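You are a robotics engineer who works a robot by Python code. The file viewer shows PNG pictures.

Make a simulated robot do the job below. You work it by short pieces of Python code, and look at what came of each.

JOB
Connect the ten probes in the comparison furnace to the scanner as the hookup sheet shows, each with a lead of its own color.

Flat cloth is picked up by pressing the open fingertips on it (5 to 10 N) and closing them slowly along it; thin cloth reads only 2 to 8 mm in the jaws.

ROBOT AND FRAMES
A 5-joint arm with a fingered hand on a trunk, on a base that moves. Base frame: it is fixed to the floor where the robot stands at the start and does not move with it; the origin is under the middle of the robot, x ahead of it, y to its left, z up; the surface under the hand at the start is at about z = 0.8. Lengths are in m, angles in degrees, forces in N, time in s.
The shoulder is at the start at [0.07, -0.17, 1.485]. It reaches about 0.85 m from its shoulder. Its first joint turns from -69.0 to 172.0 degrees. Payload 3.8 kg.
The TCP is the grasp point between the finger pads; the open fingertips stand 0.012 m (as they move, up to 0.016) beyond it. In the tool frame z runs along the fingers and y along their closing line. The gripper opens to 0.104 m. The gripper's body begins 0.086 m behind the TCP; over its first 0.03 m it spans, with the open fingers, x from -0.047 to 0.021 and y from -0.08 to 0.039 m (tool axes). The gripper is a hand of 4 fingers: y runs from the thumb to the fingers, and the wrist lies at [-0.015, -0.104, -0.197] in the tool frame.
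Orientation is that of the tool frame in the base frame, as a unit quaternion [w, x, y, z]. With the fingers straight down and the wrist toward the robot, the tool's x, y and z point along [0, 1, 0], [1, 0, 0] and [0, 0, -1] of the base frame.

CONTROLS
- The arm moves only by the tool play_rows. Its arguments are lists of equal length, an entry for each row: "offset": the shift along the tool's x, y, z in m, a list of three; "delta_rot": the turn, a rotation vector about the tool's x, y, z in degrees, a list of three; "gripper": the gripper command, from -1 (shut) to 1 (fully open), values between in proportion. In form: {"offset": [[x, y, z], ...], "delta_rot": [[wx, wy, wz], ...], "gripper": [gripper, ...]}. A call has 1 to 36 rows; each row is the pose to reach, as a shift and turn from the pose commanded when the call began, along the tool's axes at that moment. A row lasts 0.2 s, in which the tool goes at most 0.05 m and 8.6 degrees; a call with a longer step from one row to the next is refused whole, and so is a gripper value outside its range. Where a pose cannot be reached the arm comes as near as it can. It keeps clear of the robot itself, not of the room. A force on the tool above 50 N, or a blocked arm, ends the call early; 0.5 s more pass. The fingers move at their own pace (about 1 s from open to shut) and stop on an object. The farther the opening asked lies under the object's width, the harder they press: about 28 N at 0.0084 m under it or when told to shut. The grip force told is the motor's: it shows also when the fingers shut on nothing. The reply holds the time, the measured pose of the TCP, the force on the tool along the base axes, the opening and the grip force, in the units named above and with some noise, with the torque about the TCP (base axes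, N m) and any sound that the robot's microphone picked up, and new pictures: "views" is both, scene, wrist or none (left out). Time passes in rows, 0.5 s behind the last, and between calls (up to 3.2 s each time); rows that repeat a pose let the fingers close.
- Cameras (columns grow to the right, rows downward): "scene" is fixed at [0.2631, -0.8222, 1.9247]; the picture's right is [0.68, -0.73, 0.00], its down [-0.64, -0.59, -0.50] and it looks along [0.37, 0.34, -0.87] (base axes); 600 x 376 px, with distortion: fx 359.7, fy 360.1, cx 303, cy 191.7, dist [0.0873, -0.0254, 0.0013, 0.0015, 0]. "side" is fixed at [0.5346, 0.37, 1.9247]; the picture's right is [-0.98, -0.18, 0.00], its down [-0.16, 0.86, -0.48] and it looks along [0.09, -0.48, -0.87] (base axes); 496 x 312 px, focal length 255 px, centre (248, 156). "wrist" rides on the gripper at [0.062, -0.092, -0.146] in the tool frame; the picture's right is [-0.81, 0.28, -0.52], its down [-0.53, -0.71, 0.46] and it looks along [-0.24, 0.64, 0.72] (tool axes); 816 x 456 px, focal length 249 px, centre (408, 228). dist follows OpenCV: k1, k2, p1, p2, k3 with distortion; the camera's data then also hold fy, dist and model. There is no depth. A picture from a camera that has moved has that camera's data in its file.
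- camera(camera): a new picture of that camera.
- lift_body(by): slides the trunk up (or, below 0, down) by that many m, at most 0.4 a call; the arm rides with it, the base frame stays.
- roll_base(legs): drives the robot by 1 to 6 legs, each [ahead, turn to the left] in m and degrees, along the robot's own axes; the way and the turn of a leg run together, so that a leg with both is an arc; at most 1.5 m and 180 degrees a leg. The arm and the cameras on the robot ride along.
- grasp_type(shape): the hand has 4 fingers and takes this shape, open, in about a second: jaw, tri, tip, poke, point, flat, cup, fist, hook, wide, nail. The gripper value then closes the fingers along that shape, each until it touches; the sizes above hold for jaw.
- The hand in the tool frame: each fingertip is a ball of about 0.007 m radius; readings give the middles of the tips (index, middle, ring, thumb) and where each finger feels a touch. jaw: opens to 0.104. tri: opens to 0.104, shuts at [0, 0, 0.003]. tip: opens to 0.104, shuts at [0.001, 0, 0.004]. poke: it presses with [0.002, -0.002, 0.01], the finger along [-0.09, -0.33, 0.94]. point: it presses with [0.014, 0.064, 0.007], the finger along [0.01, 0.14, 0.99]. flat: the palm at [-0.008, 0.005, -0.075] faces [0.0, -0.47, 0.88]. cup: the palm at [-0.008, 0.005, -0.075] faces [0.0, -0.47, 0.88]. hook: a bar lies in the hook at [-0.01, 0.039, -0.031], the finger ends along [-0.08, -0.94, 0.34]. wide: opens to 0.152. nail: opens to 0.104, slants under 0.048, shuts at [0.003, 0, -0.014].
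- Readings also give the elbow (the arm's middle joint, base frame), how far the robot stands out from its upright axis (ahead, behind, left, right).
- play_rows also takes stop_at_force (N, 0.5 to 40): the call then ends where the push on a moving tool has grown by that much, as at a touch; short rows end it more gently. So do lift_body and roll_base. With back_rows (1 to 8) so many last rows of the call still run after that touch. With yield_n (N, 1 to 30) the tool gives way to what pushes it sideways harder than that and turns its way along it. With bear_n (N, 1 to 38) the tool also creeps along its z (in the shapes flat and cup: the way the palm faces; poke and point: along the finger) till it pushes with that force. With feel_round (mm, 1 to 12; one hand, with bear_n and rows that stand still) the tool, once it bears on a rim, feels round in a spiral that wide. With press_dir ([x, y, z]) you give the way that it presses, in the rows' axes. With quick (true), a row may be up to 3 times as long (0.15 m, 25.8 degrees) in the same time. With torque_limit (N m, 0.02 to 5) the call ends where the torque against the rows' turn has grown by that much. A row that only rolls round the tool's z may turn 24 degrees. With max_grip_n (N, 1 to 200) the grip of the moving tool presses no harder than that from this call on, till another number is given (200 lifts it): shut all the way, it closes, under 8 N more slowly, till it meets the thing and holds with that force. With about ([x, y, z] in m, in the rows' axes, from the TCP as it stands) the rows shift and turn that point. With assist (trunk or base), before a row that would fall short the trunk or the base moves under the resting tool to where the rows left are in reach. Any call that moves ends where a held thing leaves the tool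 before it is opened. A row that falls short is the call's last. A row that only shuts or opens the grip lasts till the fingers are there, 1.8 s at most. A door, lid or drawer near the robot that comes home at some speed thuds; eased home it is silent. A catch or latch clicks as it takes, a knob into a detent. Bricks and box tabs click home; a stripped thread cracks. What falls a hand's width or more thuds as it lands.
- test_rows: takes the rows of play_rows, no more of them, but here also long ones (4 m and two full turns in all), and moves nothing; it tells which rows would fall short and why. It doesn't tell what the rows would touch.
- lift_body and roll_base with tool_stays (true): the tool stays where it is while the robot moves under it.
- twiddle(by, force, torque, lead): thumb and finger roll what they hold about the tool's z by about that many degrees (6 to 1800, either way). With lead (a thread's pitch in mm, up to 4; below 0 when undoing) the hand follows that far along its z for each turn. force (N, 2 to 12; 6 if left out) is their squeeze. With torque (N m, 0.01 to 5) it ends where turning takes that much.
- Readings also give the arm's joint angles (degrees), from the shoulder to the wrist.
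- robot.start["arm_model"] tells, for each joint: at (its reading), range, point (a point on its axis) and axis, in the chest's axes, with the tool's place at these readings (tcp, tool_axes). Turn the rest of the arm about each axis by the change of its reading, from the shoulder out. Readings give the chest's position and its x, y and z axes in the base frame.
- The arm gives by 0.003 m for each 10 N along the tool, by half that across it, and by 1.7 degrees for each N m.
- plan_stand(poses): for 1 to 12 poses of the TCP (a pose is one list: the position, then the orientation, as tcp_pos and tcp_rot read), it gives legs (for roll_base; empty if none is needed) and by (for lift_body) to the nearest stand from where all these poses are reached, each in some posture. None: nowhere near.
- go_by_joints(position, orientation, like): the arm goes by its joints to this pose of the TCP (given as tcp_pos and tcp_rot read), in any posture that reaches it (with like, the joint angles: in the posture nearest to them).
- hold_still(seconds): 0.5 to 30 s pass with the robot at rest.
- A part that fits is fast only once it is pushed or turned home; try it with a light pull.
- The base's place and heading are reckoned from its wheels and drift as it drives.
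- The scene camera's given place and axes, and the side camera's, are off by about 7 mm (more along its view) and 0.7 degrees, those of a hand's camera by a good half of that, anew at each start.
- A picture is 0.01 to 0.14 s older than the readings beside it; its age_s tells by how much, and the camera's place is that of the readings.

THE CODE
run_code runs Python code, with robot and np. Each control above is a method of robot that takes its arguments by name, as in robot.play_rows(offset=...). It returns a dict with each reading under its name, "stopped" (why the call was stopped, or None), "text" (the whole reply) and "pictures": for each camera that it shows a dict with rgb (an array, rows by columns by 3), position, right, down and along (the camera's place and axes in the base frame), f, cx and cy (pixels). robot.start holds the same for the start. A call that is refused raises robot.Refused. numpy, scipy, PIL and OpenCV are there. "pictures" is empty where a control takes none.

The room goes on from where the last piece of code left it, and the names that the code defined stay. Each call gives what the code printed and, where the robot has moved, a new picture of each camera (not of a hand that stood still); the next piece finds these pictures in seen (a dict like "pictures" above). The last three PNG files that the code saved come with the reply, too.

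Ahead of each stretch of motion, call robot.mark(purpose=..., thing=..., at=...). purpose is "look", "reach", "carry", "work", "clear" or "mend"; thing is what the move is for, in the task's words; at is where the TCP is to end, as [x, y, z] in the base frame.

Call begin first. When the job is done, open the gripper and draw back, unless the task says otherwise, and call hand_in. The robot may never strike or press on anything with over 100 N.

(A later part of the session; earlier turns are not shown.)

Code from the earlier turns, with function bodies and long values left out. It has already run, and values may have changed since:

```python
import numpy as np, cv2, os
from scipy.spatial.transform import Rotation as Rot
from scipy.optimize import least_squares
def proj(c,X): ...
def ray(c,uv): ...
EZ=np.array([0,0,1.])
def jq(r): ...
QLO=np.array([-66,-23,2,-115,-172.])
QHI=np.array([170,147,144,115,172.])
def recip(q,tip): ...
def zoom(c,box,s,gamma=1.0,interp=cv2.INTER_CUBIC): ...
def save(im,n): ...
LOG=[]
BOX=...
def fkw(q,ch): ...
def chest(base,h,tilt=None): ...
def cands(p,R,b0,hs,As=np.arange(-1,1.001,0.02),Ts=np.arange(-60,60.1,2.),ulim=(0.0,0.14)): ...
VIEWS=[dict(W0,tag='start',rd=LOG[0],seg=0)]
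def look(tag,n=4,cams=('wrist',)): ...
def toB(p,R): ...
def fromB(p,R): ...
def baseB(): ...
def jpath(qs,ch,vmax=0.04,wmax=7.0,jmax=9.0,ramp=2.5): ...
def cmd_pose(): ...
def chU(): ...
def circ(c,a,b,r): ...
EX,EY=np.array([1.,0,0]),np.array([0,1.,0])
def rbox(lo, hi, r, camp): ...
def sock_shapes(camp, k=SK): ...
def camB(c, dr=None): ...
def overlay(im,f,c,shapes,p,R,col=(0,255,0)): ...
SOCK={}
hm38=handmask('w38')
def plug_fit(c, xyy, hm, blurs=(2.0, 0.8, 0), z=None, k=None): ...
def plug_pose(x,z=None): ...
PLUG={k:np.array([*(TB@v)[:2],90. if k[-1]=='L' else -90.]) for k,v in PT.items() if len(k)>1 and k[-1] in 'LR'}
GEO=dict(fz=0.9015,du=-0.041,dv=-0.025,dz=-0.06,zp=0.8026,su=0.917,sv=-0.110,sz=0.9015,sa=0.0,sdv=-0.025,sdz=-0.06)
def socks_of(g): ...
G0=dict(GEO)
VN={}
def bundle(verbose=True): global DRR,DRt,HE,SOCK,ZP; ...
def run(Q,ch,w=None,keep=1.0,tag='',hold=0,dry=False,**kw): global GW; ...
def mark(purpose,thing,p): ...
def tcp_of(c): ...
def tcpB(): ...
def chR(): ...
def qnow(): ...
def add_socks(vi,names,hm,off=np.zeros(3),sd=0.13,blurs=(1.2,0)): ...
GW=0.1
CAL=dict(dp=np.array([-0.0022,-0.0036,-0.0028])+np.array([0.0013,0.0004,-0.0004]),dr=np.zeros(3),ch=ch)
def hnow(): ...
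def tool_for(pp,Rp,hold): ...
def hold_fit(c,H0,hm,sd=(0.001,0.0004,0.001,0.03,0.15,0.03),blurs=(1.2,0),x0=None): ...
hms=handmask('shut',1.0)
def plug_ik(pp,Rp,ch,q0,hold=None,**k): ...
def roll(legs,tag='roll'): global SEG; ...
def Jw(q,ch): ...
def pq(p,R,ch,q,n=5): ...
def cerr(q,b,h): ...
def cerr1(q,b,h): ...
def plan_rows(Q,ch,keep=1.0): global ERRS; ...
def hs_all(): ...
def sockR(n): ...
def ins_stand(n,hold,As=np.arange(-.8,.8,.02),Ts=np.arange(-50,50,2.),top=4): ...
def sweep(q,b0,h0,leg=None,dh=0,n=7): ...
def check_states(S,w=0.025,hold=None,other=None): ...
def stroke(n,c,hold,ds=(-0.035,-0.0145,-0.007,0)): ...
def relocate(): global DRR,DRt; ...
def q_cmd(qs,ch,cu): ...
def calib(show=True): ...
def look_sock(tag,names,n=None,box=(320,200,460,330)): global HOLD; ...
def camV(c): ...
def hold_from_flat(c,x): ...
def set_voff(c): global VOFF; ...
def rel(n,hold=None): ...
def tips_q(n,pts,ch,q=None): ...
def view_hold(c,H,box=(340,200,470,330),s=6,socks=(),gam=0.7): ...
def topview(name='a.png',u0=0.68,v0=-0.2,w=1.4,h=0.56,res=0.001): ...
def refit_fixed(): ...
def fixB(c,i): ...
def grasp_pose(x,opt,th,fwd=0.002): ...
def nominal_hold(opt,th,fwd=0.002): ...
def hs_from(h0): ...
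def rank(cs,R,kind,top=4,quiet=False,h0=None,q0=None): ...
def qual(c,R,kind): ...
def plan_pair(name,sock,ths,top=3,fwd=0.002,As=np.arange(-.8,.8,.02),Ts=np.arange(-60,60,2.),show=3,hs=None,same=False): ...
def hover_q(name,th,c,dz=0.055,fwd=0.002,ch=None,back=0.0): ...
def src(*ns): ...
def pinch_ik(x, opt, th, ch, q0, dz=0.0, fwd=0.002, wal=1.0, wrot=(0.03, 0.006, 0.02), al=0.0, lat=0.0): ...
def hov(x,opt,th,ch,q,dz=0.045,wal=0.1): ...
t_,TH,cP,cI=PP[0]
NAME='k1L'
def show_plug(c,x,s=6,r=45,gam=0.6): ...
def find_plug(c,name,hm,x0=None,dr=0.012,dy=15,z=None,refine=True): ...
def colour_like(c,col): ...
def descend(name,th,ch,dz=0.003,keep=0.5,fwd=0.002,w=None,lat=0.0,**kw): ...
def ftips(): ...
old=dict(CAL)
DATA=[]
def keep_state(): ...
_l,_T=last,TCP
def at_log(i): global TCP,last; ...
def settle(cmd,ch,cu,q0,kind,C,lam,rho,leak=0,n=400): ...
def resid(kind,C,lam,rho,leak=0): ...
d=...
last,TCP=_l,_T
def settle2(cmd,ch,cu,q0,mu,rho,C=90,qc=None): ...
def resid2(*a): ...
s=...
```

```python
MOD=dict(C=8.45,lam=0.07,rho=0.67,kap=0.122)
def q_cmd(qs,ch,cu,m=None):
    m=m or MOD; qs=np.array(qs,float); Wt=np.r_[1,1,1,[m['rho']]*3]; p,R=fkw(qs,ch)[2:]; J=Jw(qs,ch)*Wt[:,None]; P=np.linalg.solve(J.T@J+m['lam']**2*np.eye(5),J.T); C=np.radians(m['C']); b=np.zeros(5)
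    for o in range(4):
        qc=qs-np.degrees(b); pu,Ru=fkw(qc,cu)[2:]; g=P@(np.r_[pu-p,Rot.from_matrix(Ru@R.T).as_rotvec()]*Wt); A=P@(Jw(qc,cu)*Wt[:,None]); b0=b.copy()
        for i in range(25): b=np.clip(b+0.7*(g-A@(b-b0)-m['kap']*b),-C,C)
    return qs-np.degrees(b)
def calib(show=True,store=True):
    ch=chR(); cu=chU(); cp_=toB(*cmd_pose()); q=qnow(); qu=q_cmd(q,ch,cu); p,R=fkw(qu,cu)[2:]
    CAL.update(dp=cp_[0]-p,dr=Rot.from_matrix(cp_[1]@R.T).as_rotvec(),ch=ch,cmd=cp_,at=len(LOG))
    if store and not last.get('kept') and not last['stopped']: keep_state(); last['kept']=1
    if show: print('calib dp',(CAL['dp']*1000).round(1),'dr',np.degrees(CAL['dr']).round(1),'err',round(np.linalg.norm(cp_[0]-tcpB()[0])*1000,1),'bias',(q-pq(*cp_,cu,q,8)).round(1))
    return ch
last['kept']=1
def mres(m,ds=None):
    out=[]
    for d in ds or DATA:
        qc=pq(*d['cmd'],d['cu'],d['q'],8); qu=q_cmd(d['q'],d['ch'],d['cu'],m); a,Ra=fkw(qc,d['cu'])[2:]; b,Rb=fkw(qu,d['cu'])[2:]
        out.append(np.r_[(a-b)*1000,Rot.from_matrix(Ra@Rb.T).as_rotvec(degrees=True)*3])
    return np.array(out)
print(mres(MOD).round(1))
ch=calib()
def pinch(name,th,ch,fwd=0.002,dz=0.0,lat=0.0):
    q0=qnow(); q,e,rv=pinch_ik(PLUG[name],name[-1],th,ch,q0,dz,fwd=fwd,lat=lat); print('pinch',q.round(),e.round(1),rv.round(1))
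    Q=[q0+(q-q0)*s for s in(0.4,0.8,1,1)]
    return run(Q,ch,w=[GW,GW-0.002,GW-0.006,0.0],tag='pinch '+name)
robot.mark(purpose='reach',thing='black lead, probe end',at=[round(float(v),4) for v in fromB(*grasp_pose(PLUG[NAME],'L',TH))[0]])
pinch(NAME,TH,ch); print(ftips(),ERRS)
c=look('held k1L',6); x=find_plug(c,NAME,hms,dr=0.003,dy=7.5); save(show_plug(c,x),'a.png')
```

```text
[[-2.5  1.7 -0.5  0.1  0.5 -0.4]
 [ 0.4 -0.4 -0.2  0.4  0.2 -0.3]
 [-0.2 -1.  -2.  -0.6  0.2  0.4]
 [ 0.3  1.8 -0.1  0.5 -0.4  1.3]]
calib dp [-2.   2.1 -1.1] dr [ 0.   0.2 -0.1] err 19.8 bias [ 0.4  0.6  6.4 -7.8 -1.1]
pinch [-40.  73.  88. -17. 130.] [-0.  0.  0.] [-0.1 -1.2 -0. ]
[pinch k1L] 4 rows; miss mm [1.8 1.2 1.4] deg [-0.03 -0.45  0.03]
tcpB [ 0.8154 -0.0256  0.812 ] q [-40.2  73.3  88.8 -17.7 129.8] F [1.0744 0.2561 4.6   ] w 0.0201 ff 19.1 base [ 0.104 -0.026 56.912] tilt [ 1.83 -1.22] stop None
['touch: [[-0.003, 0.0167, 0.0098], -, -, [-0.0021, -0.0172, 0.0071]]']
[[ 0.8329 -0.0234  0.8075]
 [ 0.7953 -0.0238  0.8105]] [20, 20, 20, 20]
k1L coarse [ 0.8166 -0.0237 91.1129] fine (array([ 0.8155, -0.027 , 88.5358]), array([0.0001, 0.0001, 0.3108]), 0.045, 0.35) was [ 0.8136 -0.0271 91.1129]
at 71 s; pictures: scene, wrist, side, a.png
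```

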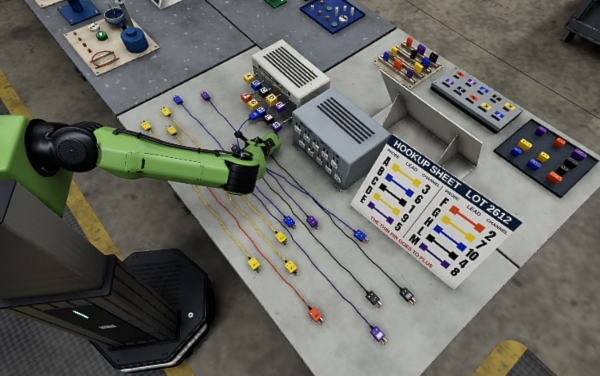

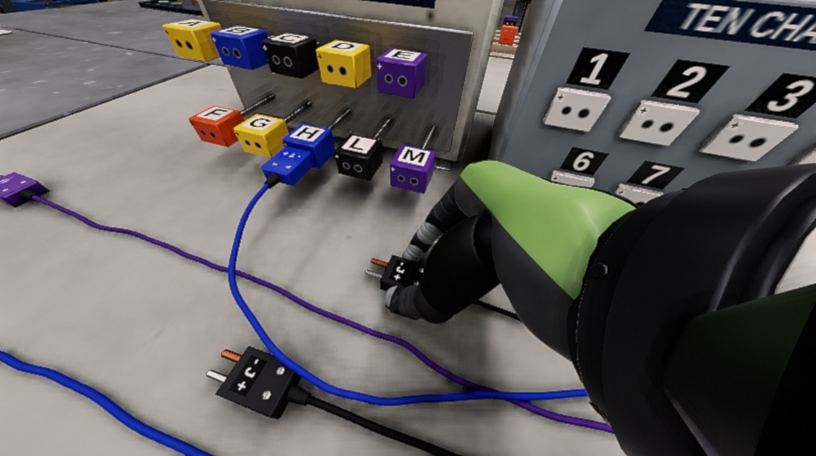

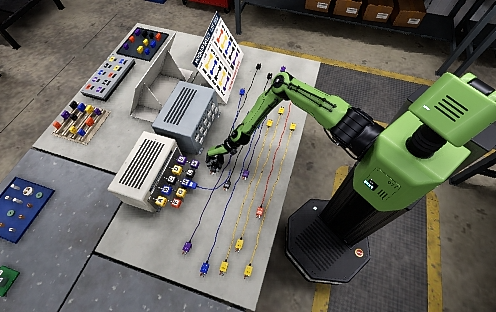

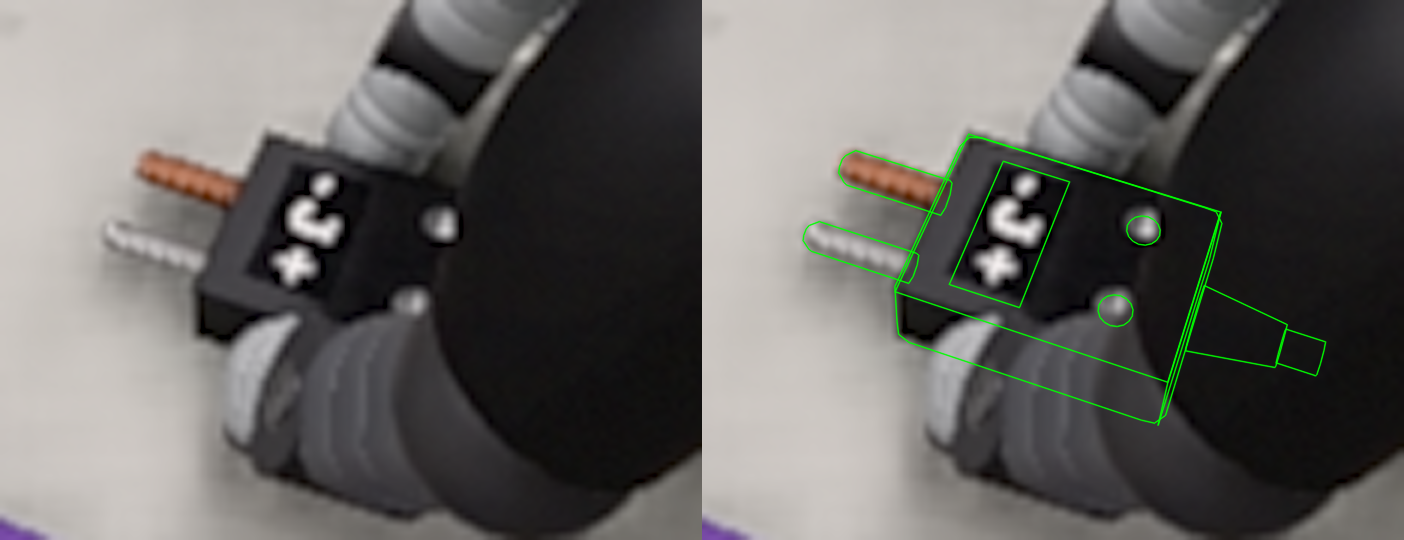

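```python
for l in LOG:
    if l['tag'] in('grip','lift','line up','home2','pinch k1L'): print(l['tag'],np.array(l['fingertips'])[[0,3]].tolist(),l['grip_width'],l['finger_force'],[x for x in l['text'].split('\n') if x.startswith('touch')])
def hold_flat(c,x):
    p,R=plug_pose(x); pt,Rt=toB(*tcp_of(c)); return Rt.T@(p-pt),Rt.T@R
H0=hold_flat(c,x); print(H0, nominal_hold('L',TH))
H=hold_fit(c,H0,hms,sd=(0.001,0.001,0.001,0.06,0.06,0.04)); HOLD=H0
save(view_hold(c,H),'a.png')
cs=ins_stand('L',H0)
for c_ in cs: stroke('L',c_,H0)
```

```text
lift [[-0.001, 0.0579, 0.0022], [-0.0004, -0.0602, 0.0027]] 0.1039 0.0 []
grip [[0.0011, 0.0174, 0.0029], [0.0021, -0.0163, 0.0016]] 0.0229 28.0 ['touch: [[0.0007, 0.0142, 0.0032], -, -, [0.0015, -0.0112, 0.0025]]']
lift [[-0.0002, 0.0187, 0.0029], [0.0003, -0.0163, 0.0017]] 0.0242 12.4 ['touch: [[0.0002, 0.0125, 0.0023], -, -, [0.0003, -0.0122, 0.0032]]']
line up [[0.0009, 0.0172, 0.0036], [0.0017, -0.0167, 0.0033]] 0.0249 12.5 ['touch: [[0.0007, 0.0134, 0.0035], -, -, [0.0016, -0.0116, 0.003]]']
home2 [[0.0009, 0.0172, 0.0036], [0.0005, -0.0155, 0.0023]] 0.0227 27.8 ['touch: [[0.0013, 0.0131, 0.0026], -, -, [0.0011, -0.0116, 0.0019]]']
pinch k1L [[-0.0007, 0.0175, 0.005], [0.0013, -0.0201, 0.0022]] 0.0201 19.1 ['touch: [[-0.003, 0.0167, 0.0098], -, -, [-0.0021, -0.0172, 0.0071]]']
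(array([0.0109, 0.0007, 0.0135]), array([[ 0.8719,  0.044 ,  0.4876],
       [ 0.0453, -0.9989,  0.0092],
       [ 0.4875,  0.0141, -0.873 ]])) (array([0.0127, 0.    , 0.0125]), array([[ 0.8829,  0.    ,  0.4695],
       [ 0.    , -1.    ,  0.    ],
       [ 0.4695,  0.    , -0.8829]]))
slide mm [ 0.3  -0.09 -0.48] turn [ 1.  -0.7  0.7] sd [0.19 0.28 0.51] [0.9 0.8 0.6] rms 0.047 pin tips moved (plug axes) mm [-0.03  0.08  0.17]
a -0.120 t 21.7 h 1.280 b [ 0.058 -0.136 78.574] q [ 19.  50.  54. -98. 149.] k [-0.8 -1.4  0.6] ax [0.9 0.3 0.4] s 0.17 gap 22 qc 1.6 tot 4.9
a -0.118 t 20.0 h 1.240 b [ 0.058 -0.134 76.912] q [  21.   51.   60. -104.  146.] k [-0.8 -1.4  0.4] ax [0.9 0.3 0.4] s 0.17 gap 19 qc 1.5 tot 5.0
a -0.160 t 24.0 h 1.200 b [ 0.046 -0.174 80.912] q [  26.   55.   56. -105.  143.] k [-1.  -1.5  0.3] ax [0.9 0.1 0.5] s 0.18 gap 16 qc 2.4 tot 6.2
a -0.120 t 23.7 h 1.320 b [ 0.06  -0.137 80.602] q [ 18.  48.  46. -91. 151.] k [-0.9 -1.3  0.8] ax [0.9 0.3 0.4] s 0.16 gap 25 qc 1.9 tot 7.5
    -35: rot [-1.6 -0.7 -0.6] q4 -104 err 21 | -14: rot [-0.4 -0.1 -0.2] q4 -99 err 21 | -7: rot [0.1 0.  0.1] q4 -97 err 22 | 0: rot [0.7 0.2 0.3] q4 -95 err 22
    -35: rot [-1.5 -0.6 -0.6] q4 -109 err 18 | -14: rot [-0.4 -0.1 -0.2] q4 -105 err 19 | -7: rot [0.1 0.  0.1] q4 -103 err 19 | 0: rot [0.6 0.2 0.3] q4 -102 err 19
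    -35: rot [-2.  -0.5 -1. ] q4 -112 err 13 | -14: rot [-0.5 -0.1 -0.2] q4 -107 err 15 | -7: rot [0.2 0.  0.1] q4 -105 err 16 | 0: rot [0.8 0.1 0.5] q4 -103 err 17
    -35: rot [-1.7 -0.9 -0.6] q4 -97 err 24 | -14: rot [-0.4 -0.2 -0.2] q4 -92 err 24 | -7: rot [0.1 0.1 0.1] q4 -90 err 25 | 0: rot [0.7 0.2 0.3] q4 -88 err 25
at 71 s; pictures: a.png
```

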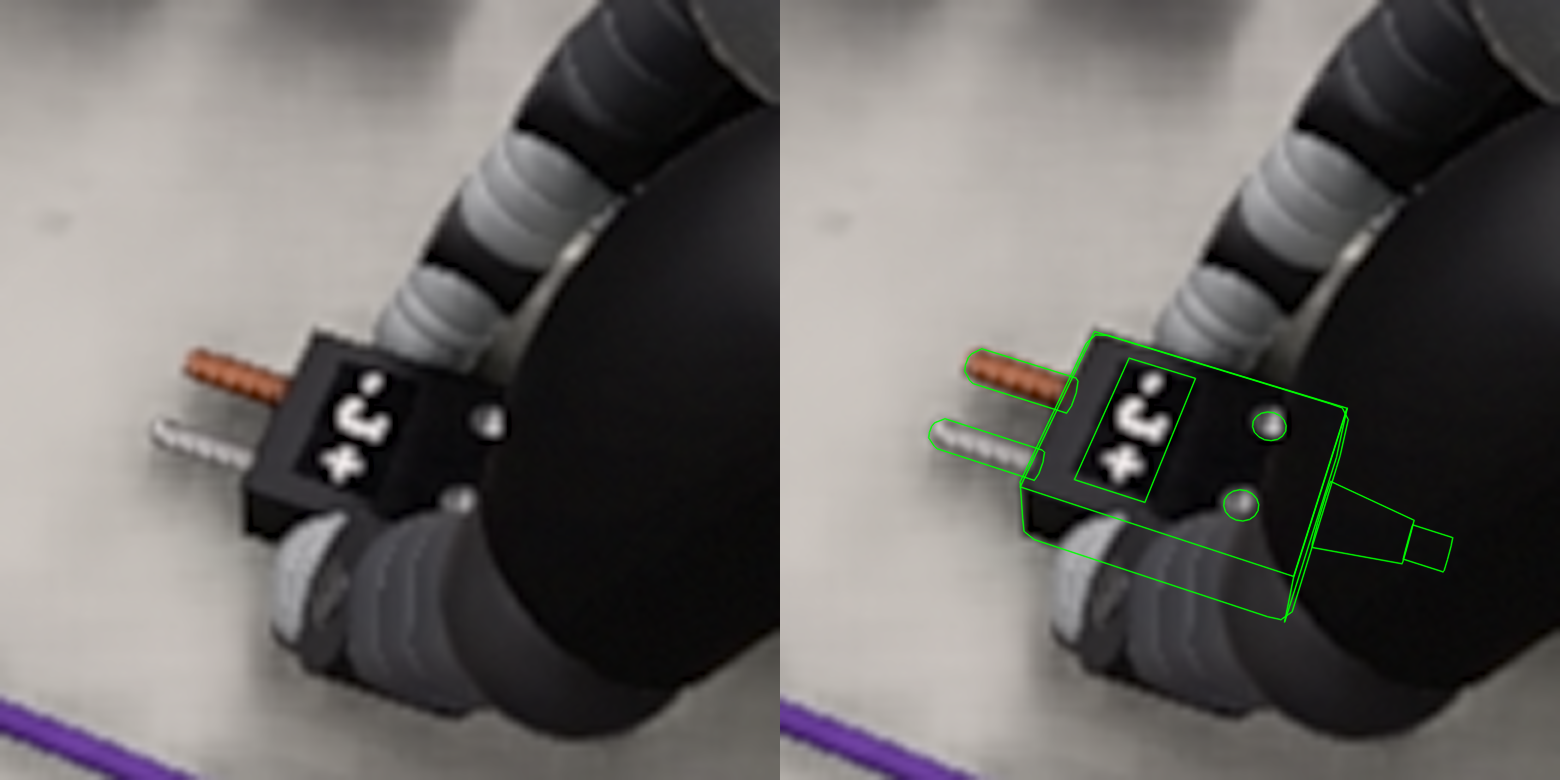

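```python
print(c['r'].keys()); print(c['r']['text'][:600])
cI=cs[0]; chI=chest(cI['b'],cI['h'])
qPre,e,rv=plug_ik(SOCK['L']+[-0.0145-0.03,0,0.004],sockR('L'),chI,cI['q'],HOLD); print(qPre.round(),rv.round(1))
qUp,e,rv=hov(PLUG[NAME],'L',TH,chR(),qnow(),0.045); print(qUp.round(),e.round(),rv.round(1))
print('roll first',check_states(sweep(qUp,baseB(),hnow(),leg=(cI['a'],cI['t'])),0.025,HOLD),fkw(qUp,chI)[2])
print('arm first',check_states(sweep(qPre,baseB(),hnow(),leg=(cI['a'],cI['t'])),0.025,HOLD),fkw(qPre,chR())[2])
```

```text
dict_keys(['stopped', 'text', 'taken'])
taken
[  14.   49.   65. -106.  153.] [-2.2 -1.1 -0.7]
[-48.  89. 100. -33. 146.] [33. -0. -0.] [-1.9  3.6 -3.6]
roll first gear 0.028 fl bench 0.036 arm 0.23 [0.7059 0.155  0.8526]
arm first gear -0.005 fl bench 0.040 arm 0.15 [ 0.8787 -0.1367  0.857 ]
at 71 s; pictures: none, as the robot has not moved
```

```python
def pre_q(n,c,d,hold=None,wrot=(0.012,0.012,0.012)):
    ch=chest(c['b'],c['h']); q=c['q']
    for s in(0.5,1): q,e,rv=plug_ik(SOCK[n]+[-0.0145,0,0]+np.array(d)*s,sockR(n),ch,q,hold or HOLD,wrot=wrot)
    return q,rv
for d in((-0.05,0,0.015),(-0.06,0,0.015),(-0.06,-0.02,0.02),(-0.07,0,0.02)):
    qT,rv=pre_q('L',cI,d); print(d,qT.round(),rv.round(1),check_states(sweep(qT,baseB(),hnow(),leg=(cI['a'],cI['t'])),0.025,HOLD),fkw(qT,chR())[2].round(3),fkw(qT,chI)[2].round(3),round(cerr1(qT,baseB(),hnow())[0],3))
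```

```text
(-0.05, 0, 0.015) [  11.   49.   71. -112.  154.] [-3.4 -1.8 -1. ] gear 0.014 fl bench 0.051 arm 0.16 [ 0.86  -0.129  0.868] [0.8   0.047 0.865] 0.019
(-0.06, 0, 0.015) [  10.   48.   74. -114.  155.] [-3.6 -2.1 -1. ] gear 0.023 fl bench 0.051 arm 0.17 [ 0.851 -0.125  0.867] [0.79  0.047 0.865] 0.02
(-0.06, -0.02, 0.02) [   5.   50.   77. -114.  158.] [-5.7 -4.8 -0.8] gear 0.029 fl bench 0.055 arm 0.17 [ 0.843 -0.144  0.871] [0.79  0.027 0.868] 0.018
(-0.07, 0, 0.02) [   6.   49.   80. -114.  158.] [-3.1 -4.7  0.8] gear 0.030 fl bench 0.055 arm 0.17 [ 0.841 -0.123  0.871] [0.78  0.046 0.868] 0.02
at 71 s; pictures: none, as the robot has not moved
```

```python
def carry_path(q1,ch,up=0.02,lift_=0.02,bow=(0,0,0),N=8,**k):
    q0=qnow(); p0=fkw(q0,ch)[2]; p1=fkw(q1,ch)[2]; W_=np.array([1,1,1,0.7,0.7])*0.001; qs=[q0]
    for s in np.linspace(0,1,N+1)[1:-1]:
        P=p0+(p1-p0)*s+(np.array(bow)+[0,0,lift_])*np.sin(np.pi*s)**0.8; P[2]=max(P[2],p0[2]+up*min(1,s*N)); ql=q0+(q1-q0)*s**1.3
        qs.append(least_squares(lambda q:np.r_[(fkw(q,ch)[2]-P)*5,(q-ql)*W_],np.clip(ql,QLO+3.1,QHI-3.1),bounds=(QLO+3,QHI-3),x_scale=10).x)
    return jpath(qs+[q1],ch,**k)
def pathinfo(Q,ch,hold=None,w=0.025):
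    print(len(Q),'rows',check_states([(q,ch) for q in Q[2:]],w,hold),'| first rows z',[round(fkw(q,ch)[2][2],3) for q in Q[:4]],'max gap',round(max(cerr1(q,baseB(),hnow())[0] for q in Q),3))
ch=calib(store=False); Q=carry_path(qT,ch,lift_=0.015,bow=(-0.02,0,0)); pathinfo(Q,ch,HOLD)
mark('carry','black lead to probe L',tool_for(SOCK['L'],sockR('L'),HOLD)[0])
run(Q,ch,keep=0,tag='swing'); print(ERRS); ch=calib()
print(check_states(sweep(qnow(),baseB(),hnow(),leg=(cI['a'],cI['t'])),0.025,HOLD))
c=look('swing',6); H=hold_fit(c,HOLD,hms); save(view_hold(c,H),'a.png')
```

```text
calib dp [-3.5  0.8 -1.9] dr [ 0.   0.6 -0.2] err 21.0 bias [ 1.   0.   6.  -7.6 -2. ]
21 rows gear 0.025 fl bench 0.005 arm 0.17 | first rows z [np.float64(0.814), np.float64(0.818), np.float64(0.823), np.float64(0.829)] max gap 0.022
[swing] 21 rows; miss mm [-3.5 -4.2 -1.2] deg [-0.64  0.09 -0.55]
tcpB [ 0.8374 -0.1268  0.8698] q [   5.5   48.7   80.6 -115.9  158.6] F [ 0.5224  0.5806 -0.6   ] w 0.0206 ff 12.8 base [ 0.104 -0.026 56.912] tilt [ 1.88 -1.21] stop None
['touch: [[-0.0002, 0.0117, 0.0041], -, -, [0.0012, -0.0135, 0.0023]]']
[20, 18, 16, 13, 12, 11, 11, 11, 11, 12, 12, 12, 12, 12, 13, 13, 13, 13, 14, 14, 14]
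calib dp [2.9 5.1 1.7] dr [ 0.7 -0.2  0.7] err 17.3 bias [-4.   0.3  8.4 -7.4  3.4]
gear 0.033 fl bench 0.053 arm 0.17
slide mm [ 0.27 -0.43 -1.53] turn [ 0.8  1.  -1.4] sd [0.16 0.21 0.4 ] [0.7 0.7 0.5] rms 0.079 pin tips moved (plug axes) mm [-0.48  1.26  1.94]
at 76 s; pictures: scene, wrist, side, a.png
```

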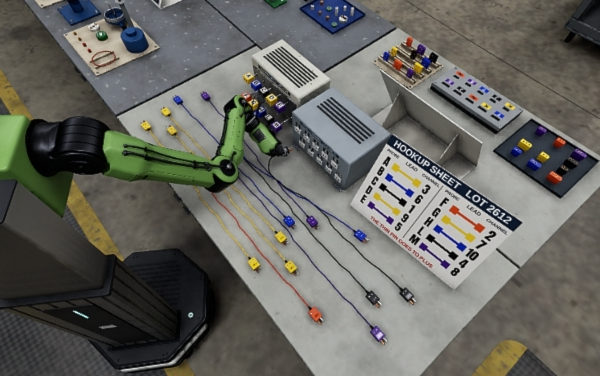

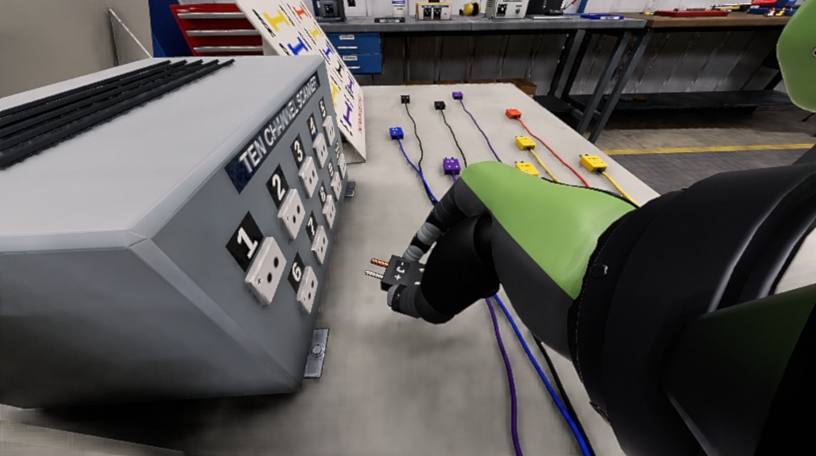

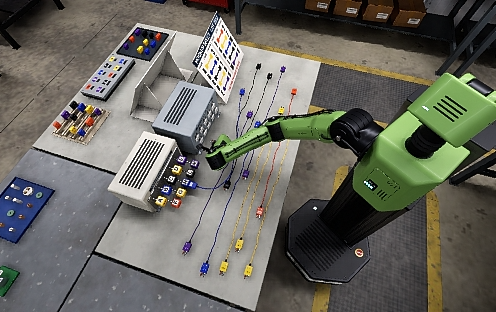

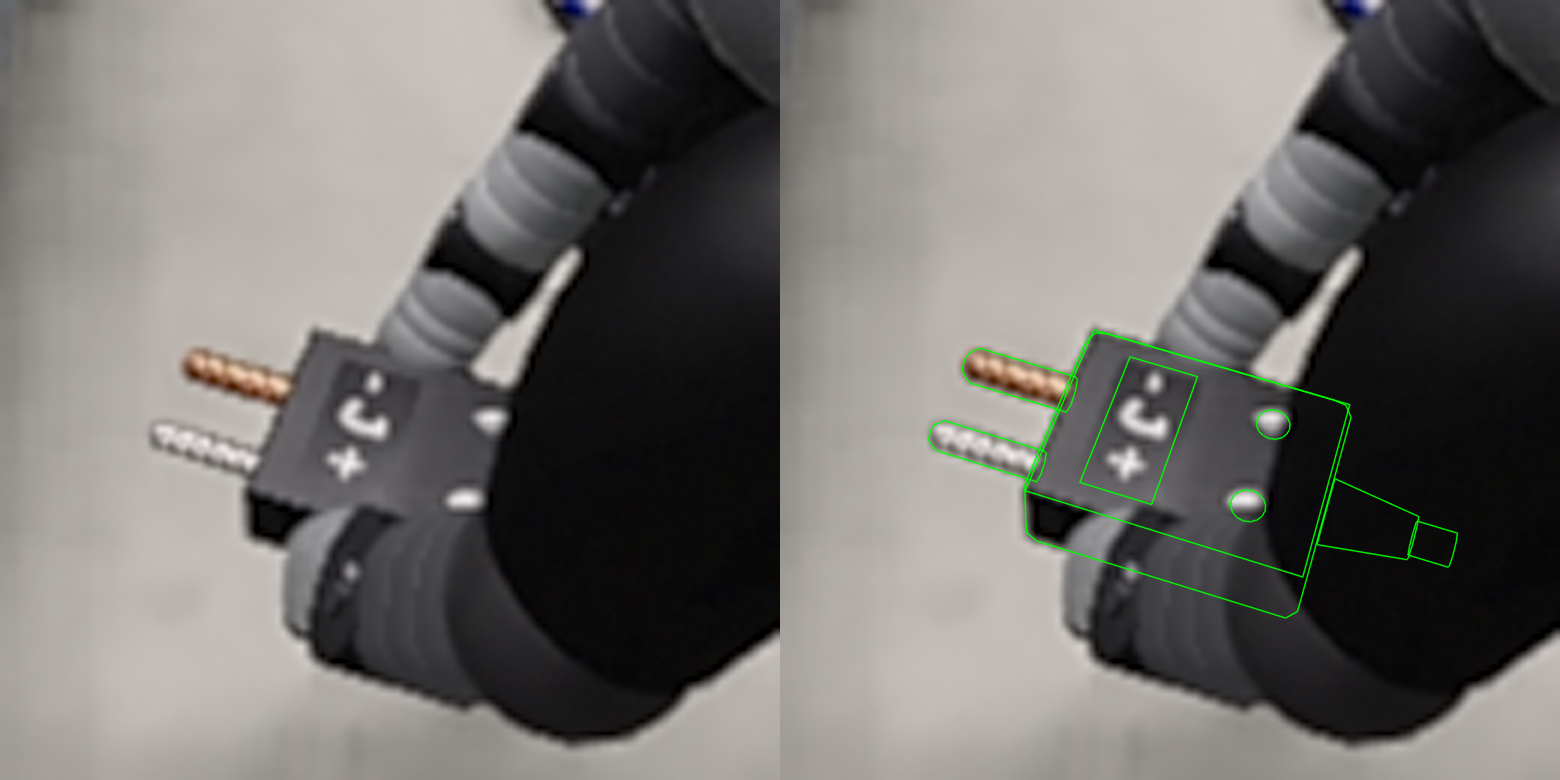

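```python
cS=c; tags={v['tag']:i for i,v in enumerate(VIEWS)}; print(tags)
ca=VIEWS[tags['held k1L']]; cb_=VIEWS[tags['at k1L']]
add_socks(tags['held k1L'],'BCDEFGLM',hms); add_socks(tags['at k1L'],'BCDEFGLM',hm38); bundle(False); relocate(); print(VN[tags['held k1L']]*1000,VN[tags['at k1L']]*1000)
a=zoom(cS,(215,175,335,325),7,0.9)[0]; b=zoom(ca,(535,45,715,195),7,0.9)[0]
save(np.hstack([a,b]),'a.png')
```

```text
{'start': 0, 'stand1 high': 1, 'stand1 low': 2, 'hover b1L': 3, 'align b1L': 4, 'wide b1L': 5, 'down b1L': 6, 'slid b1L': 7, 'around b1L': 8, 'grip b1L': 9, 'lifted b1L': 10, 'pre H': 11, 'over H': 12, 'before H': 13, 'at H': 14, 'pushed H': 15, 'home H': 16, 'home2 H': 17, 'left H': 18, 'hover k1L': 19, 'at k1L': 20, 'held k1L': 21, 'swing': 22}
{'B': ((1.6, -0.1), 0.055, np.float64(0.96)), 'C': ((1.4, -0.1), 0.062, np.float64(0.95)), 'D': ((1.2, -0.1), 0.036, np.float64(0.95)), 'E': ((0.6, -0.1), 0.035, np.float64(0.94)), 'F': ((1.6, -0.5), 0.063, np.float64(0.92)), 'G': ((1.5, -0.6), 0.06, np.float64(0.92)), 'L': ((0.9, -0.7), 0.044, np.float64(0.9)), 'M': ((0.6, -0.8), 0.052, np.float64(0.89))}
{'B': ((1.2, -0.5), 0.056, np.float64(0.95)), 'C': ((1.1, -0.6), 0.063, np.float64(0.95)), 'D': ((0.9, -0.7), 0.036, np.float64(0.94)), 'E': ((0.6, -0.7), 0.037, np.float64(0.94)), 'F': ((1.2, -0.7), 0.064, np.float64(0.92)), 'G': ((1.2, -0.8), 0.059, np.float64(0.92)), 'L': ((0.8, -0.9), 0.045, np.float64(0.9)), 'M': ((0.7, -1.1), 0.054, np.float64(0.89))}
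[-0.4598  0.0392  0.3411 -0.3245  0.1393  0.3867] [-0.1756  0.0412 -0.0862  0.1696  0.3859  0.1145]
at 76 s; pictures: none, as the robot has not moved
```

```python
import os; print(os.getcwd(),a.shape,b.shape,os.path.getsize('a.png'))
save(a,'b.png'); save(b,'c.png')
```

```text
/workdir/runs/start0 (1050, 840, 3) (1050, 1260, 3) 1134626
at 76 s; pictures: b.png, c.png
```

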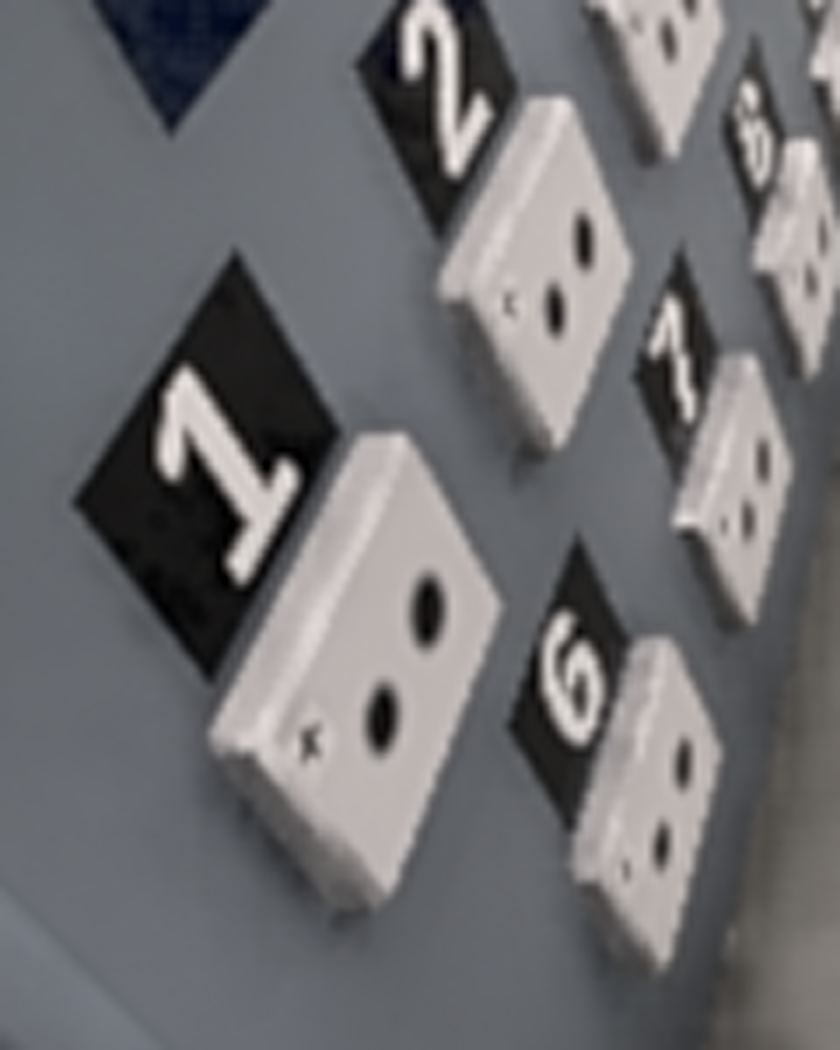

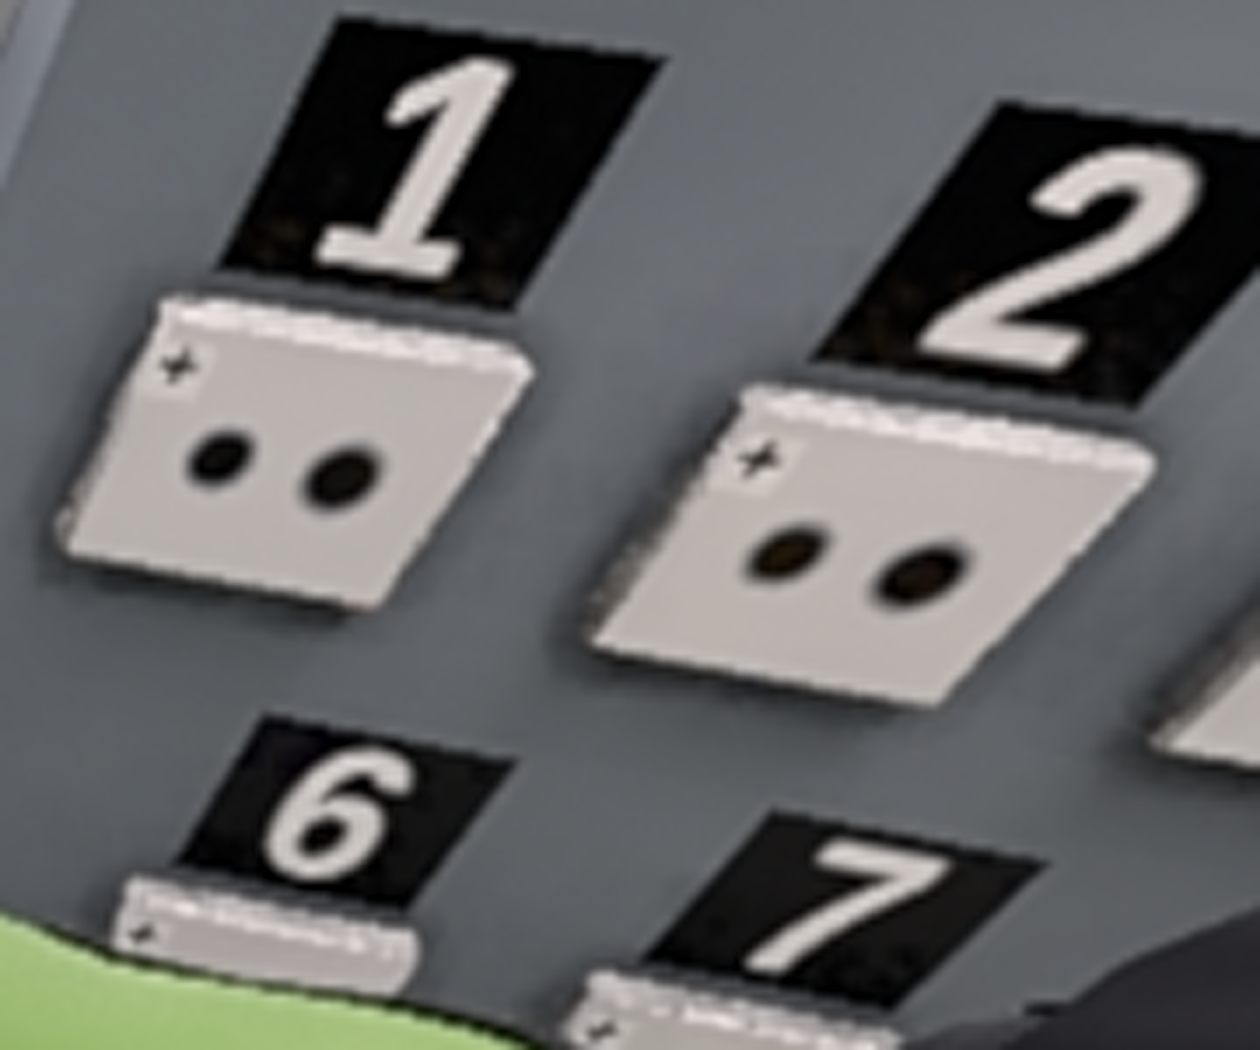

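```python
A_,B_=camV(ca),camB(cS)
def tri(ps):
    M=np.zeros((3,3)); y=np.zeros(3)
    for cam,uv in ps:
        d=ray(cam,uv); d=d/np.linalg.norm(d); Pm=np.eye(3)-np.outer(d,d); M+=Pm; y+=Pm@cam['position']
    X=np.linalg.solve(M,y); return X,[np.round(proj(cam,X)-uv,2) for cam,uv in ps]
za_=lambda x,y:np.array([535+x/7,45+y/7]); zs_=lambda x,y:np.array([215+x/7,175+y/7])
for nm,a_,b_ in(('1+',(220,457),(382,718)),('1-',(343,479),(428,610)),('2+',(788,554),(556,311)),('2-',(922,576),(584,240)),('lab1 tl',(337,15),(72,502)),('lab1 tr',(668,58),(236,248)),('lab1 bl',(215,268),(212,682)),('lab1 br',(513,313),(340,432)),('pl1 br',(378,610),(504,606)),('pl1 bl',(62,552),(385,903)),('lab6 tl',(263,714),(508,727)),('lab6 tr',(518,762),(577,533))):
    X,e=tri([(A_,za_(*a_)),(B_,zs_(*b_))]); print(nm,X.round(4),e)
```

```text
1+ [ 0.9138 -0.1028  0.9054] [array([ 0.21, -0.08]), array([-0.02,  0.22])]
1- [ 0.9138 -0.114   0.9053] [array([ 0.23, -0.09]), array([-0.02,  0.21])]
2+ [ 0.9135 -0.152   0.9054] [array([ 0.44, -0.17]), array([-0.02,  0.29])]
2- [ 0.9137 -0.163   0.9055] [array([ 0.69, -0.27]), array([-0.03,  0.42])]
lab1 tl [ 0.918  -0.0959  0.9389] [array([ 0.35, -0.2 ]), array([-0.04,  0.38])]
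lab1 tr [ 0.9179 -0.1212  0.939 ] [array([ 0.65, -0.37]), array([-0.04,  0.54])]
lab1 bl [ 0.9178 -0.0958  0.9197] [array([ 0.47, -0.21]), array([-0.05,  0.52])]
lab1 br [ 0.918  -0.1211  0.9197] [array([ 0.39, -0.19]), array([-0.03,  0.34])]
pl1 br [ 0.9141 -0.1234  0.894 ] [array([ 0.32, -0.11]), array([-0.02,  0.28])]
pl1 bl [ 0.9147 -0.0933  0.8937] [array([-0.04,  0.01]), array([ 0.  , -0.04])]
lab6 tl [ 0.9174 -0.1202  0.88  ] [array([ 0.03, -0.01]), array([-0.  ,  0.03])]
lab6 tr [ 0.9175 -0.1452  0.88  ] [array([ 0.01, -0.  ]), array([-0.  ,  0.01])]
at 76 s; pictures: none, as the robot has not moved
```

```python
CK=dict(w=0.032,h=0.024,t=0.0042,r=0.0012,sp=0.0111,r1=0.0022,r2=0.00256,lw=0.0257,l0=0.0145,l1=0.034,ring=0.0009)
CL=['hull','f0','f2','lab','txt','ring','hole']
def chan_shapes(camp,k=None):
    k=k or CK; t=k['t']; Rc=lambda x,y0,y1,z0,z1:np.array([[x,y0,z0],[x,y1,z0],[x,y1,z1],[x,y0,z1]])
    s=[('lab',Rc(t,-k['lw']/2,k['lw']/2,k['l0'],k['l1'])),('txt',Rc(t,-0.0095,0.0095,k['l0']+0.0012,k['l1']-0.0012))]
    s+=rbox((0,-k['w']/2,-k['h']/2),(t+k['r']*0.5,k['w']/2,k['h']/2),k['r'],camp); s.append(('txt',Rc(0,0.0105,0.0145,0.0055,0.0105)))
    for y,r in((k['sp']/2,k['r1']),(-k['sp']/2,k['r2'])): s+=[('ring',circ([0,y,0],EY,EZ,r+k['ring'])),('hole',circ([0,y,0],EY,EZ,r))]
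    return s
GEO.update(su=0.9142,sv=-0.1085,sz=0.9052); G0.update(su=0.9142,sv=-0.1085,sz=0.9052); SOCK=socks_of(GEO)
add_socks(tags['held k1L'],['1','2','3'],hms,blurs=(2,1,0)); add_socks(tags['at k1L'],['1','2','3'],hm38,blurs=(2,1,0)); add_socks(tags['swing'],['1','2','3','4','6','7','8'],hms,blurs=(2,1,0),sd=0.2)
bundle(True); relocate()
def show_socks(c,names,box,s=6,gam=0.9):
    cb=camV(c); im,f_=zoom(cb,box,s,gam)
    for n in names: overlay(im,f_,cb,(sock_shapes if n.isalpha() else chan_shapes)(cb['position']-SOCK[n]),SOCK[n],sockR(n),(255,0,0))
    return im
save(np.hstack([show_socks(cS,'1267',(215,175,335,325),6),show_socks(ca,'1267',(535,45,715,195),6)]),'a.png')
```

```text
{'1': ((-0.9, 0.7), 0.04, np.float64(0.68)), '2': ((-2.9, 0.5), 0.041, np.float64(0.68)), '3': ((-5.1, 0.0), 0.042, np.float64(0.69))}
{'1': ((-0.1, -0.0), 0.037, np.float64(0.68)), '2': ((-1.3, -0.4), 0.038, np.float64(0.68)), '3': ((-2.7, -0.8), 0.038, np.float64(0.68))}
{'1': ((0.7, -0.2), 0.036, np.float64(0.71)), '2': ((0.3, 0.5), 0.036, np.float64(0.72)), '3': ((0.0, 0.7), 0.038, np.float64(0.73)), '4': ((-0.1, 0.7), 0.047, np.float64(0.75)), '6': ((0.2, 0.2), 0.033, np.float64(0.73)), '7': ((-0.1, 0.5), 0.036, np.float64(0.74)), '8': ((-0.2, 0.6), 0.04, np.float64(0.75))}
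cost 101.0 HE [ 1.9329 -0.1529 -5.0328 -3.9696 -7.5129  4.2473] sd [0.39 0.49 0.55 0.81 1.94 2.07]
{'fz': (0.9041, 0.0006), 'du': (-0.04, 0.0001), 'dv': (-0.0249, 0.0), 'dz': (-0.06, 0.0001), 'zp': (0.8055, 0.0005), 'su': (0.917, 0.0004), 'sv': (-0.1092, 0.0001), 'sz': (0.9038, 0.0007), 'sa': (0.1287, 0.0908), 'sdv': (-0.0247, 0.0003), 'sdz': (-0.0602, 0.0003)}
16 home H seg [0.0067 0.01   0.7807] rms 0.13 max 0.2 C [-0.5 -0.  -0.9  0.7  0.6  0.2]
17 home2 H seg [0.0067 0.01   0.7807] rms 0.09 max 0.14 L [-0.4  0.1 -1.3  0.2  0.7  0.1]
19 hover k1L seg [0.0061 0.0085 0.6271] rms 0.09 max 0.21 G [ 0.6 -0.1  0.7  0.4 -0.6 -0.3]
20 at k1L seg [0.0061 0.0085 0.6271] rms 0.04 max 0.1 E [-0.2  0.  -0.2  0.4  0.4  0.3]
21 held k1L seg [0.0061 0.0085 0.6271] rms 0.05 max 0.12 G [-0.7  0.1  0.4 -0.6  0.3 -0.1]
22 swing seg [0.0061 0.0085 0.6271] rms 0.04 max 0.08 2 [ 0.4 -0.   0.   0.1 -0.2  0.4]
at 76 s; pictures: a.png
```

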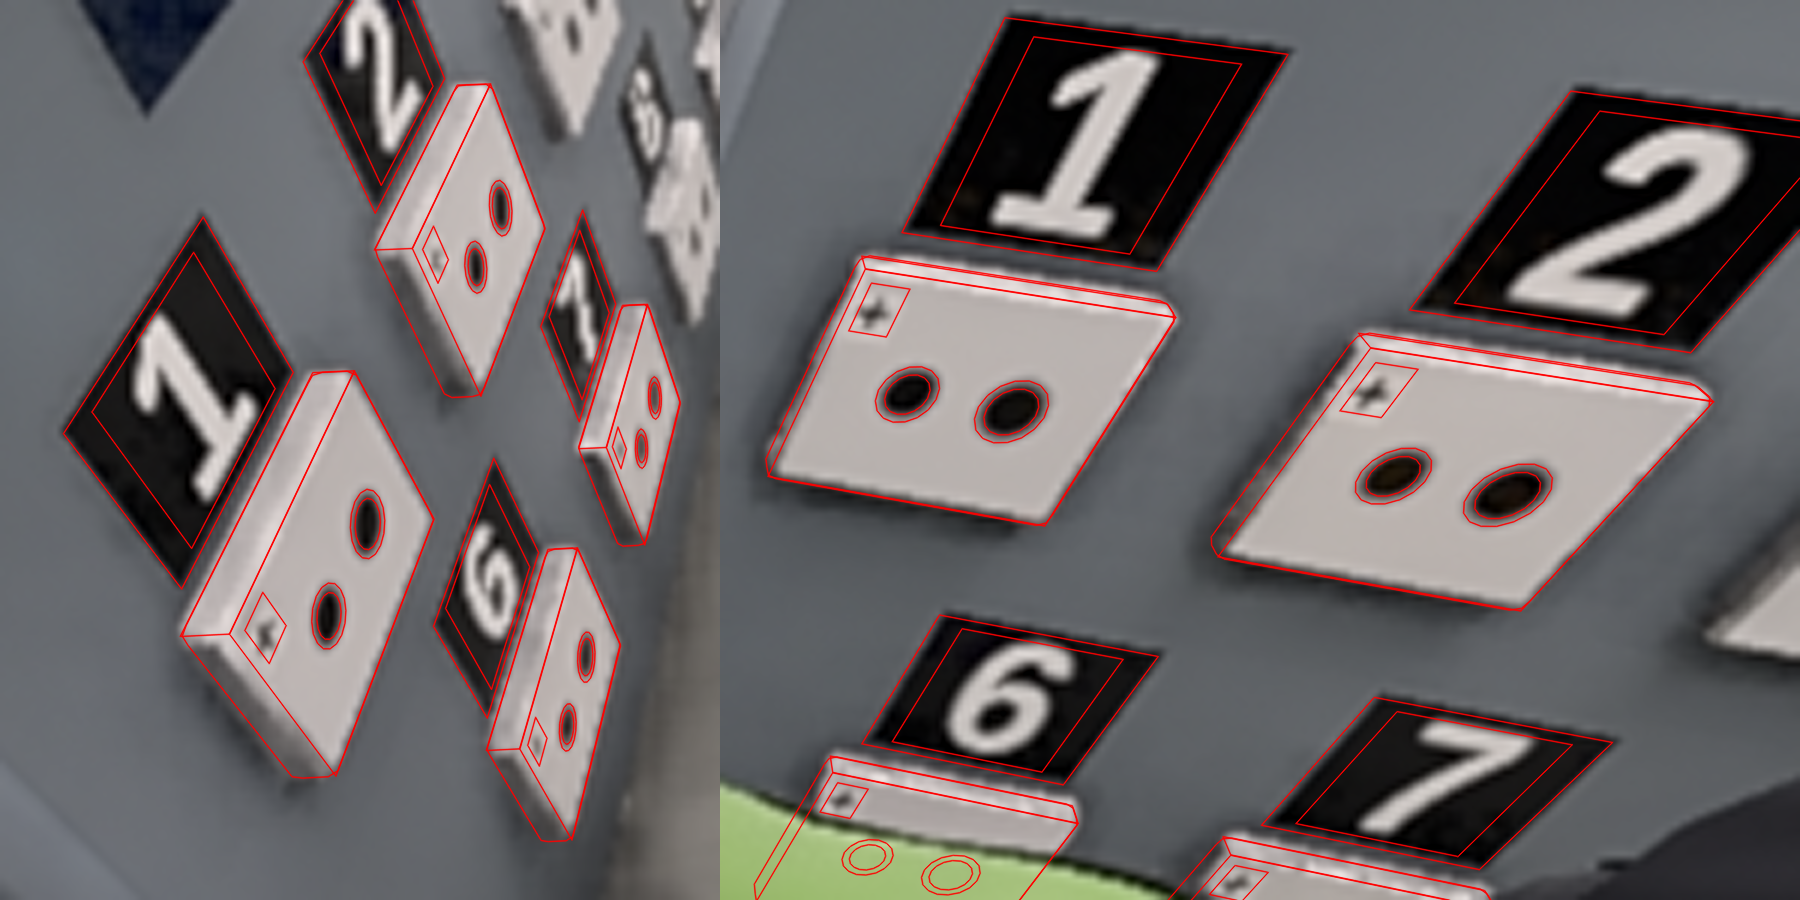

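```python
BOX['scanner']=(0.917,1.12,-0.365,-0.073,0,0.968)
def get_hold(c,x0):
    r=plug_fit(camV(c),x0,hms,blurs=(0.8,0)); H=hold_from_flat(c,r[0]); print('flat',r[0].round(4),'hold',(H[0]*1000).round(2)); return H
SDH=(0.001,0.00012,0.001,0.015,0.08,0.02)
H0=get_hold(ca,x); HOLD=hold_fit(cS,H0,hms,sd=SDH)
cs=rank(cands(*tool_for(SOCK['L']-[0.009,0,0],sockR('L'),HOLD),baseB(),[hnow()],As=np.arange(-.4,.4,.01),Ts=np.arange(-40,40,1.),ulim=(0.04,0.15)),tool_for(SOCK['L'],sockR('L'),HOLD)[1],'ins',1); cI=cs[0]
print(check_states(sweep(qnow(),baseB(),hnow(),leg=(cI['a'],cI['t'])),0.025,HOLD))
mark('carry','black lead to probe L',tool_for(SOCK['L'],sockR('L'),HOLD)[0])
roll([[cI['a'],cI['t']]])
c=look_sock('before L','BCDEGLM'); HOLD=hold_fit(c,H0,hms,sd=SDH); set_voff(c); rel('L'); save(view_hold(c,HOLD,box=(280,190,440,330),s=5,socks='LM'),'a.png')
ch=calib(); Q,rv=tips_q('L',[(-4,0,0),(0,0,0),(7,0,0),(14,0,0)],ch); print(np.round(Q),rv,[round(cerr(q,baseB(),hnow())[0],3) for q in Q])
```

```text
flat [ 0.8139 -0.0269 88.5428] hold [11.55 -0.02 14.24]
slide mm [ 0.32 -0.07 -1.11] turn [ 0.4 -0.1 -1.5] sd [0.13 0.11 0.24] [0.6 0.8 0.5] rms 0.079 pin tips moved (plug axes) mm [-0.29  0.86  1.09]
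a -0.110 t 20.6 h 1.280 b [ 0.061 -0.126 77.466] q [ 19.  49.  55. -99. 150.] k [-0.8 -1.4  0.6] ax [0.9 0.3 0.4] s 0.17 gap 22 qc 1.5 tot 3.9
gear 0.031 fl bench 0.054 arm 0.17
tcpB [0.7842 0.0296 0.8699] q [   5.5   48.7   80.4 -115.9  158.2] F [-0.3818 -0.1555  0.2   ] w 0.0202 ff 12.5 base [ 0.065 -0.13  77.027] tilt [ 2.17 -0.51] stop None
{'B': ((4.1, -8.8), 0.016, np.float64(1.0)), 'C': ((-4.9, 0.9), 0.069, np.float64(0.88)), 'D': ((2.8, -4.0), 0.038, np.float64(0.9)), 'E': ((2.8, -3.0), 0.035, np.float64(0.91)), 'G': ((-4.4, 2.1), 0.075, np.float64(0.84)), 'L': ((2.0, -3.5), 0.043, np.float64(0.87)), 'M': ((1.6, -2.7), 0.046, np.float64(0.88))}
view noise [ 0.  -0.   0.  21.6 -1.1  0.1] rms px 2.65
slide mm [-0.23 -0.09 -0.74] turn [ 0.7  2.3 -0.6] sd [0.09 0.1  0.22] [0.5 0.5 0.4] rms 0.069 pin tips moved (plug axes) mm [-0.45  0.57  1.75]
pin tips from L: mm [-62.31 -18.09  21.12] roll,pitch,yaw [-3.4 -7.   2.7]
calib dp [-3.1 10.   1.9] dr [ 1.  -0.2  1.2] err 15.0 bias [-2.9  0.5  6.8 -6.3  2.7]
[[  22.   48.   54. -101.  149.]
 [  23.   48.   52. -100.  148.]
 [  24.   49.   50.  -98.  148.]
 [  25.   49.   48.  -96.  147.]] [2.4401 0.1372 0.2398] [np.float64(0.02), np.float64(0.02), np.float64(0.021), np.float64(0.022)]
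at 78 s; pictures: scene, wrist, side, a.png
```

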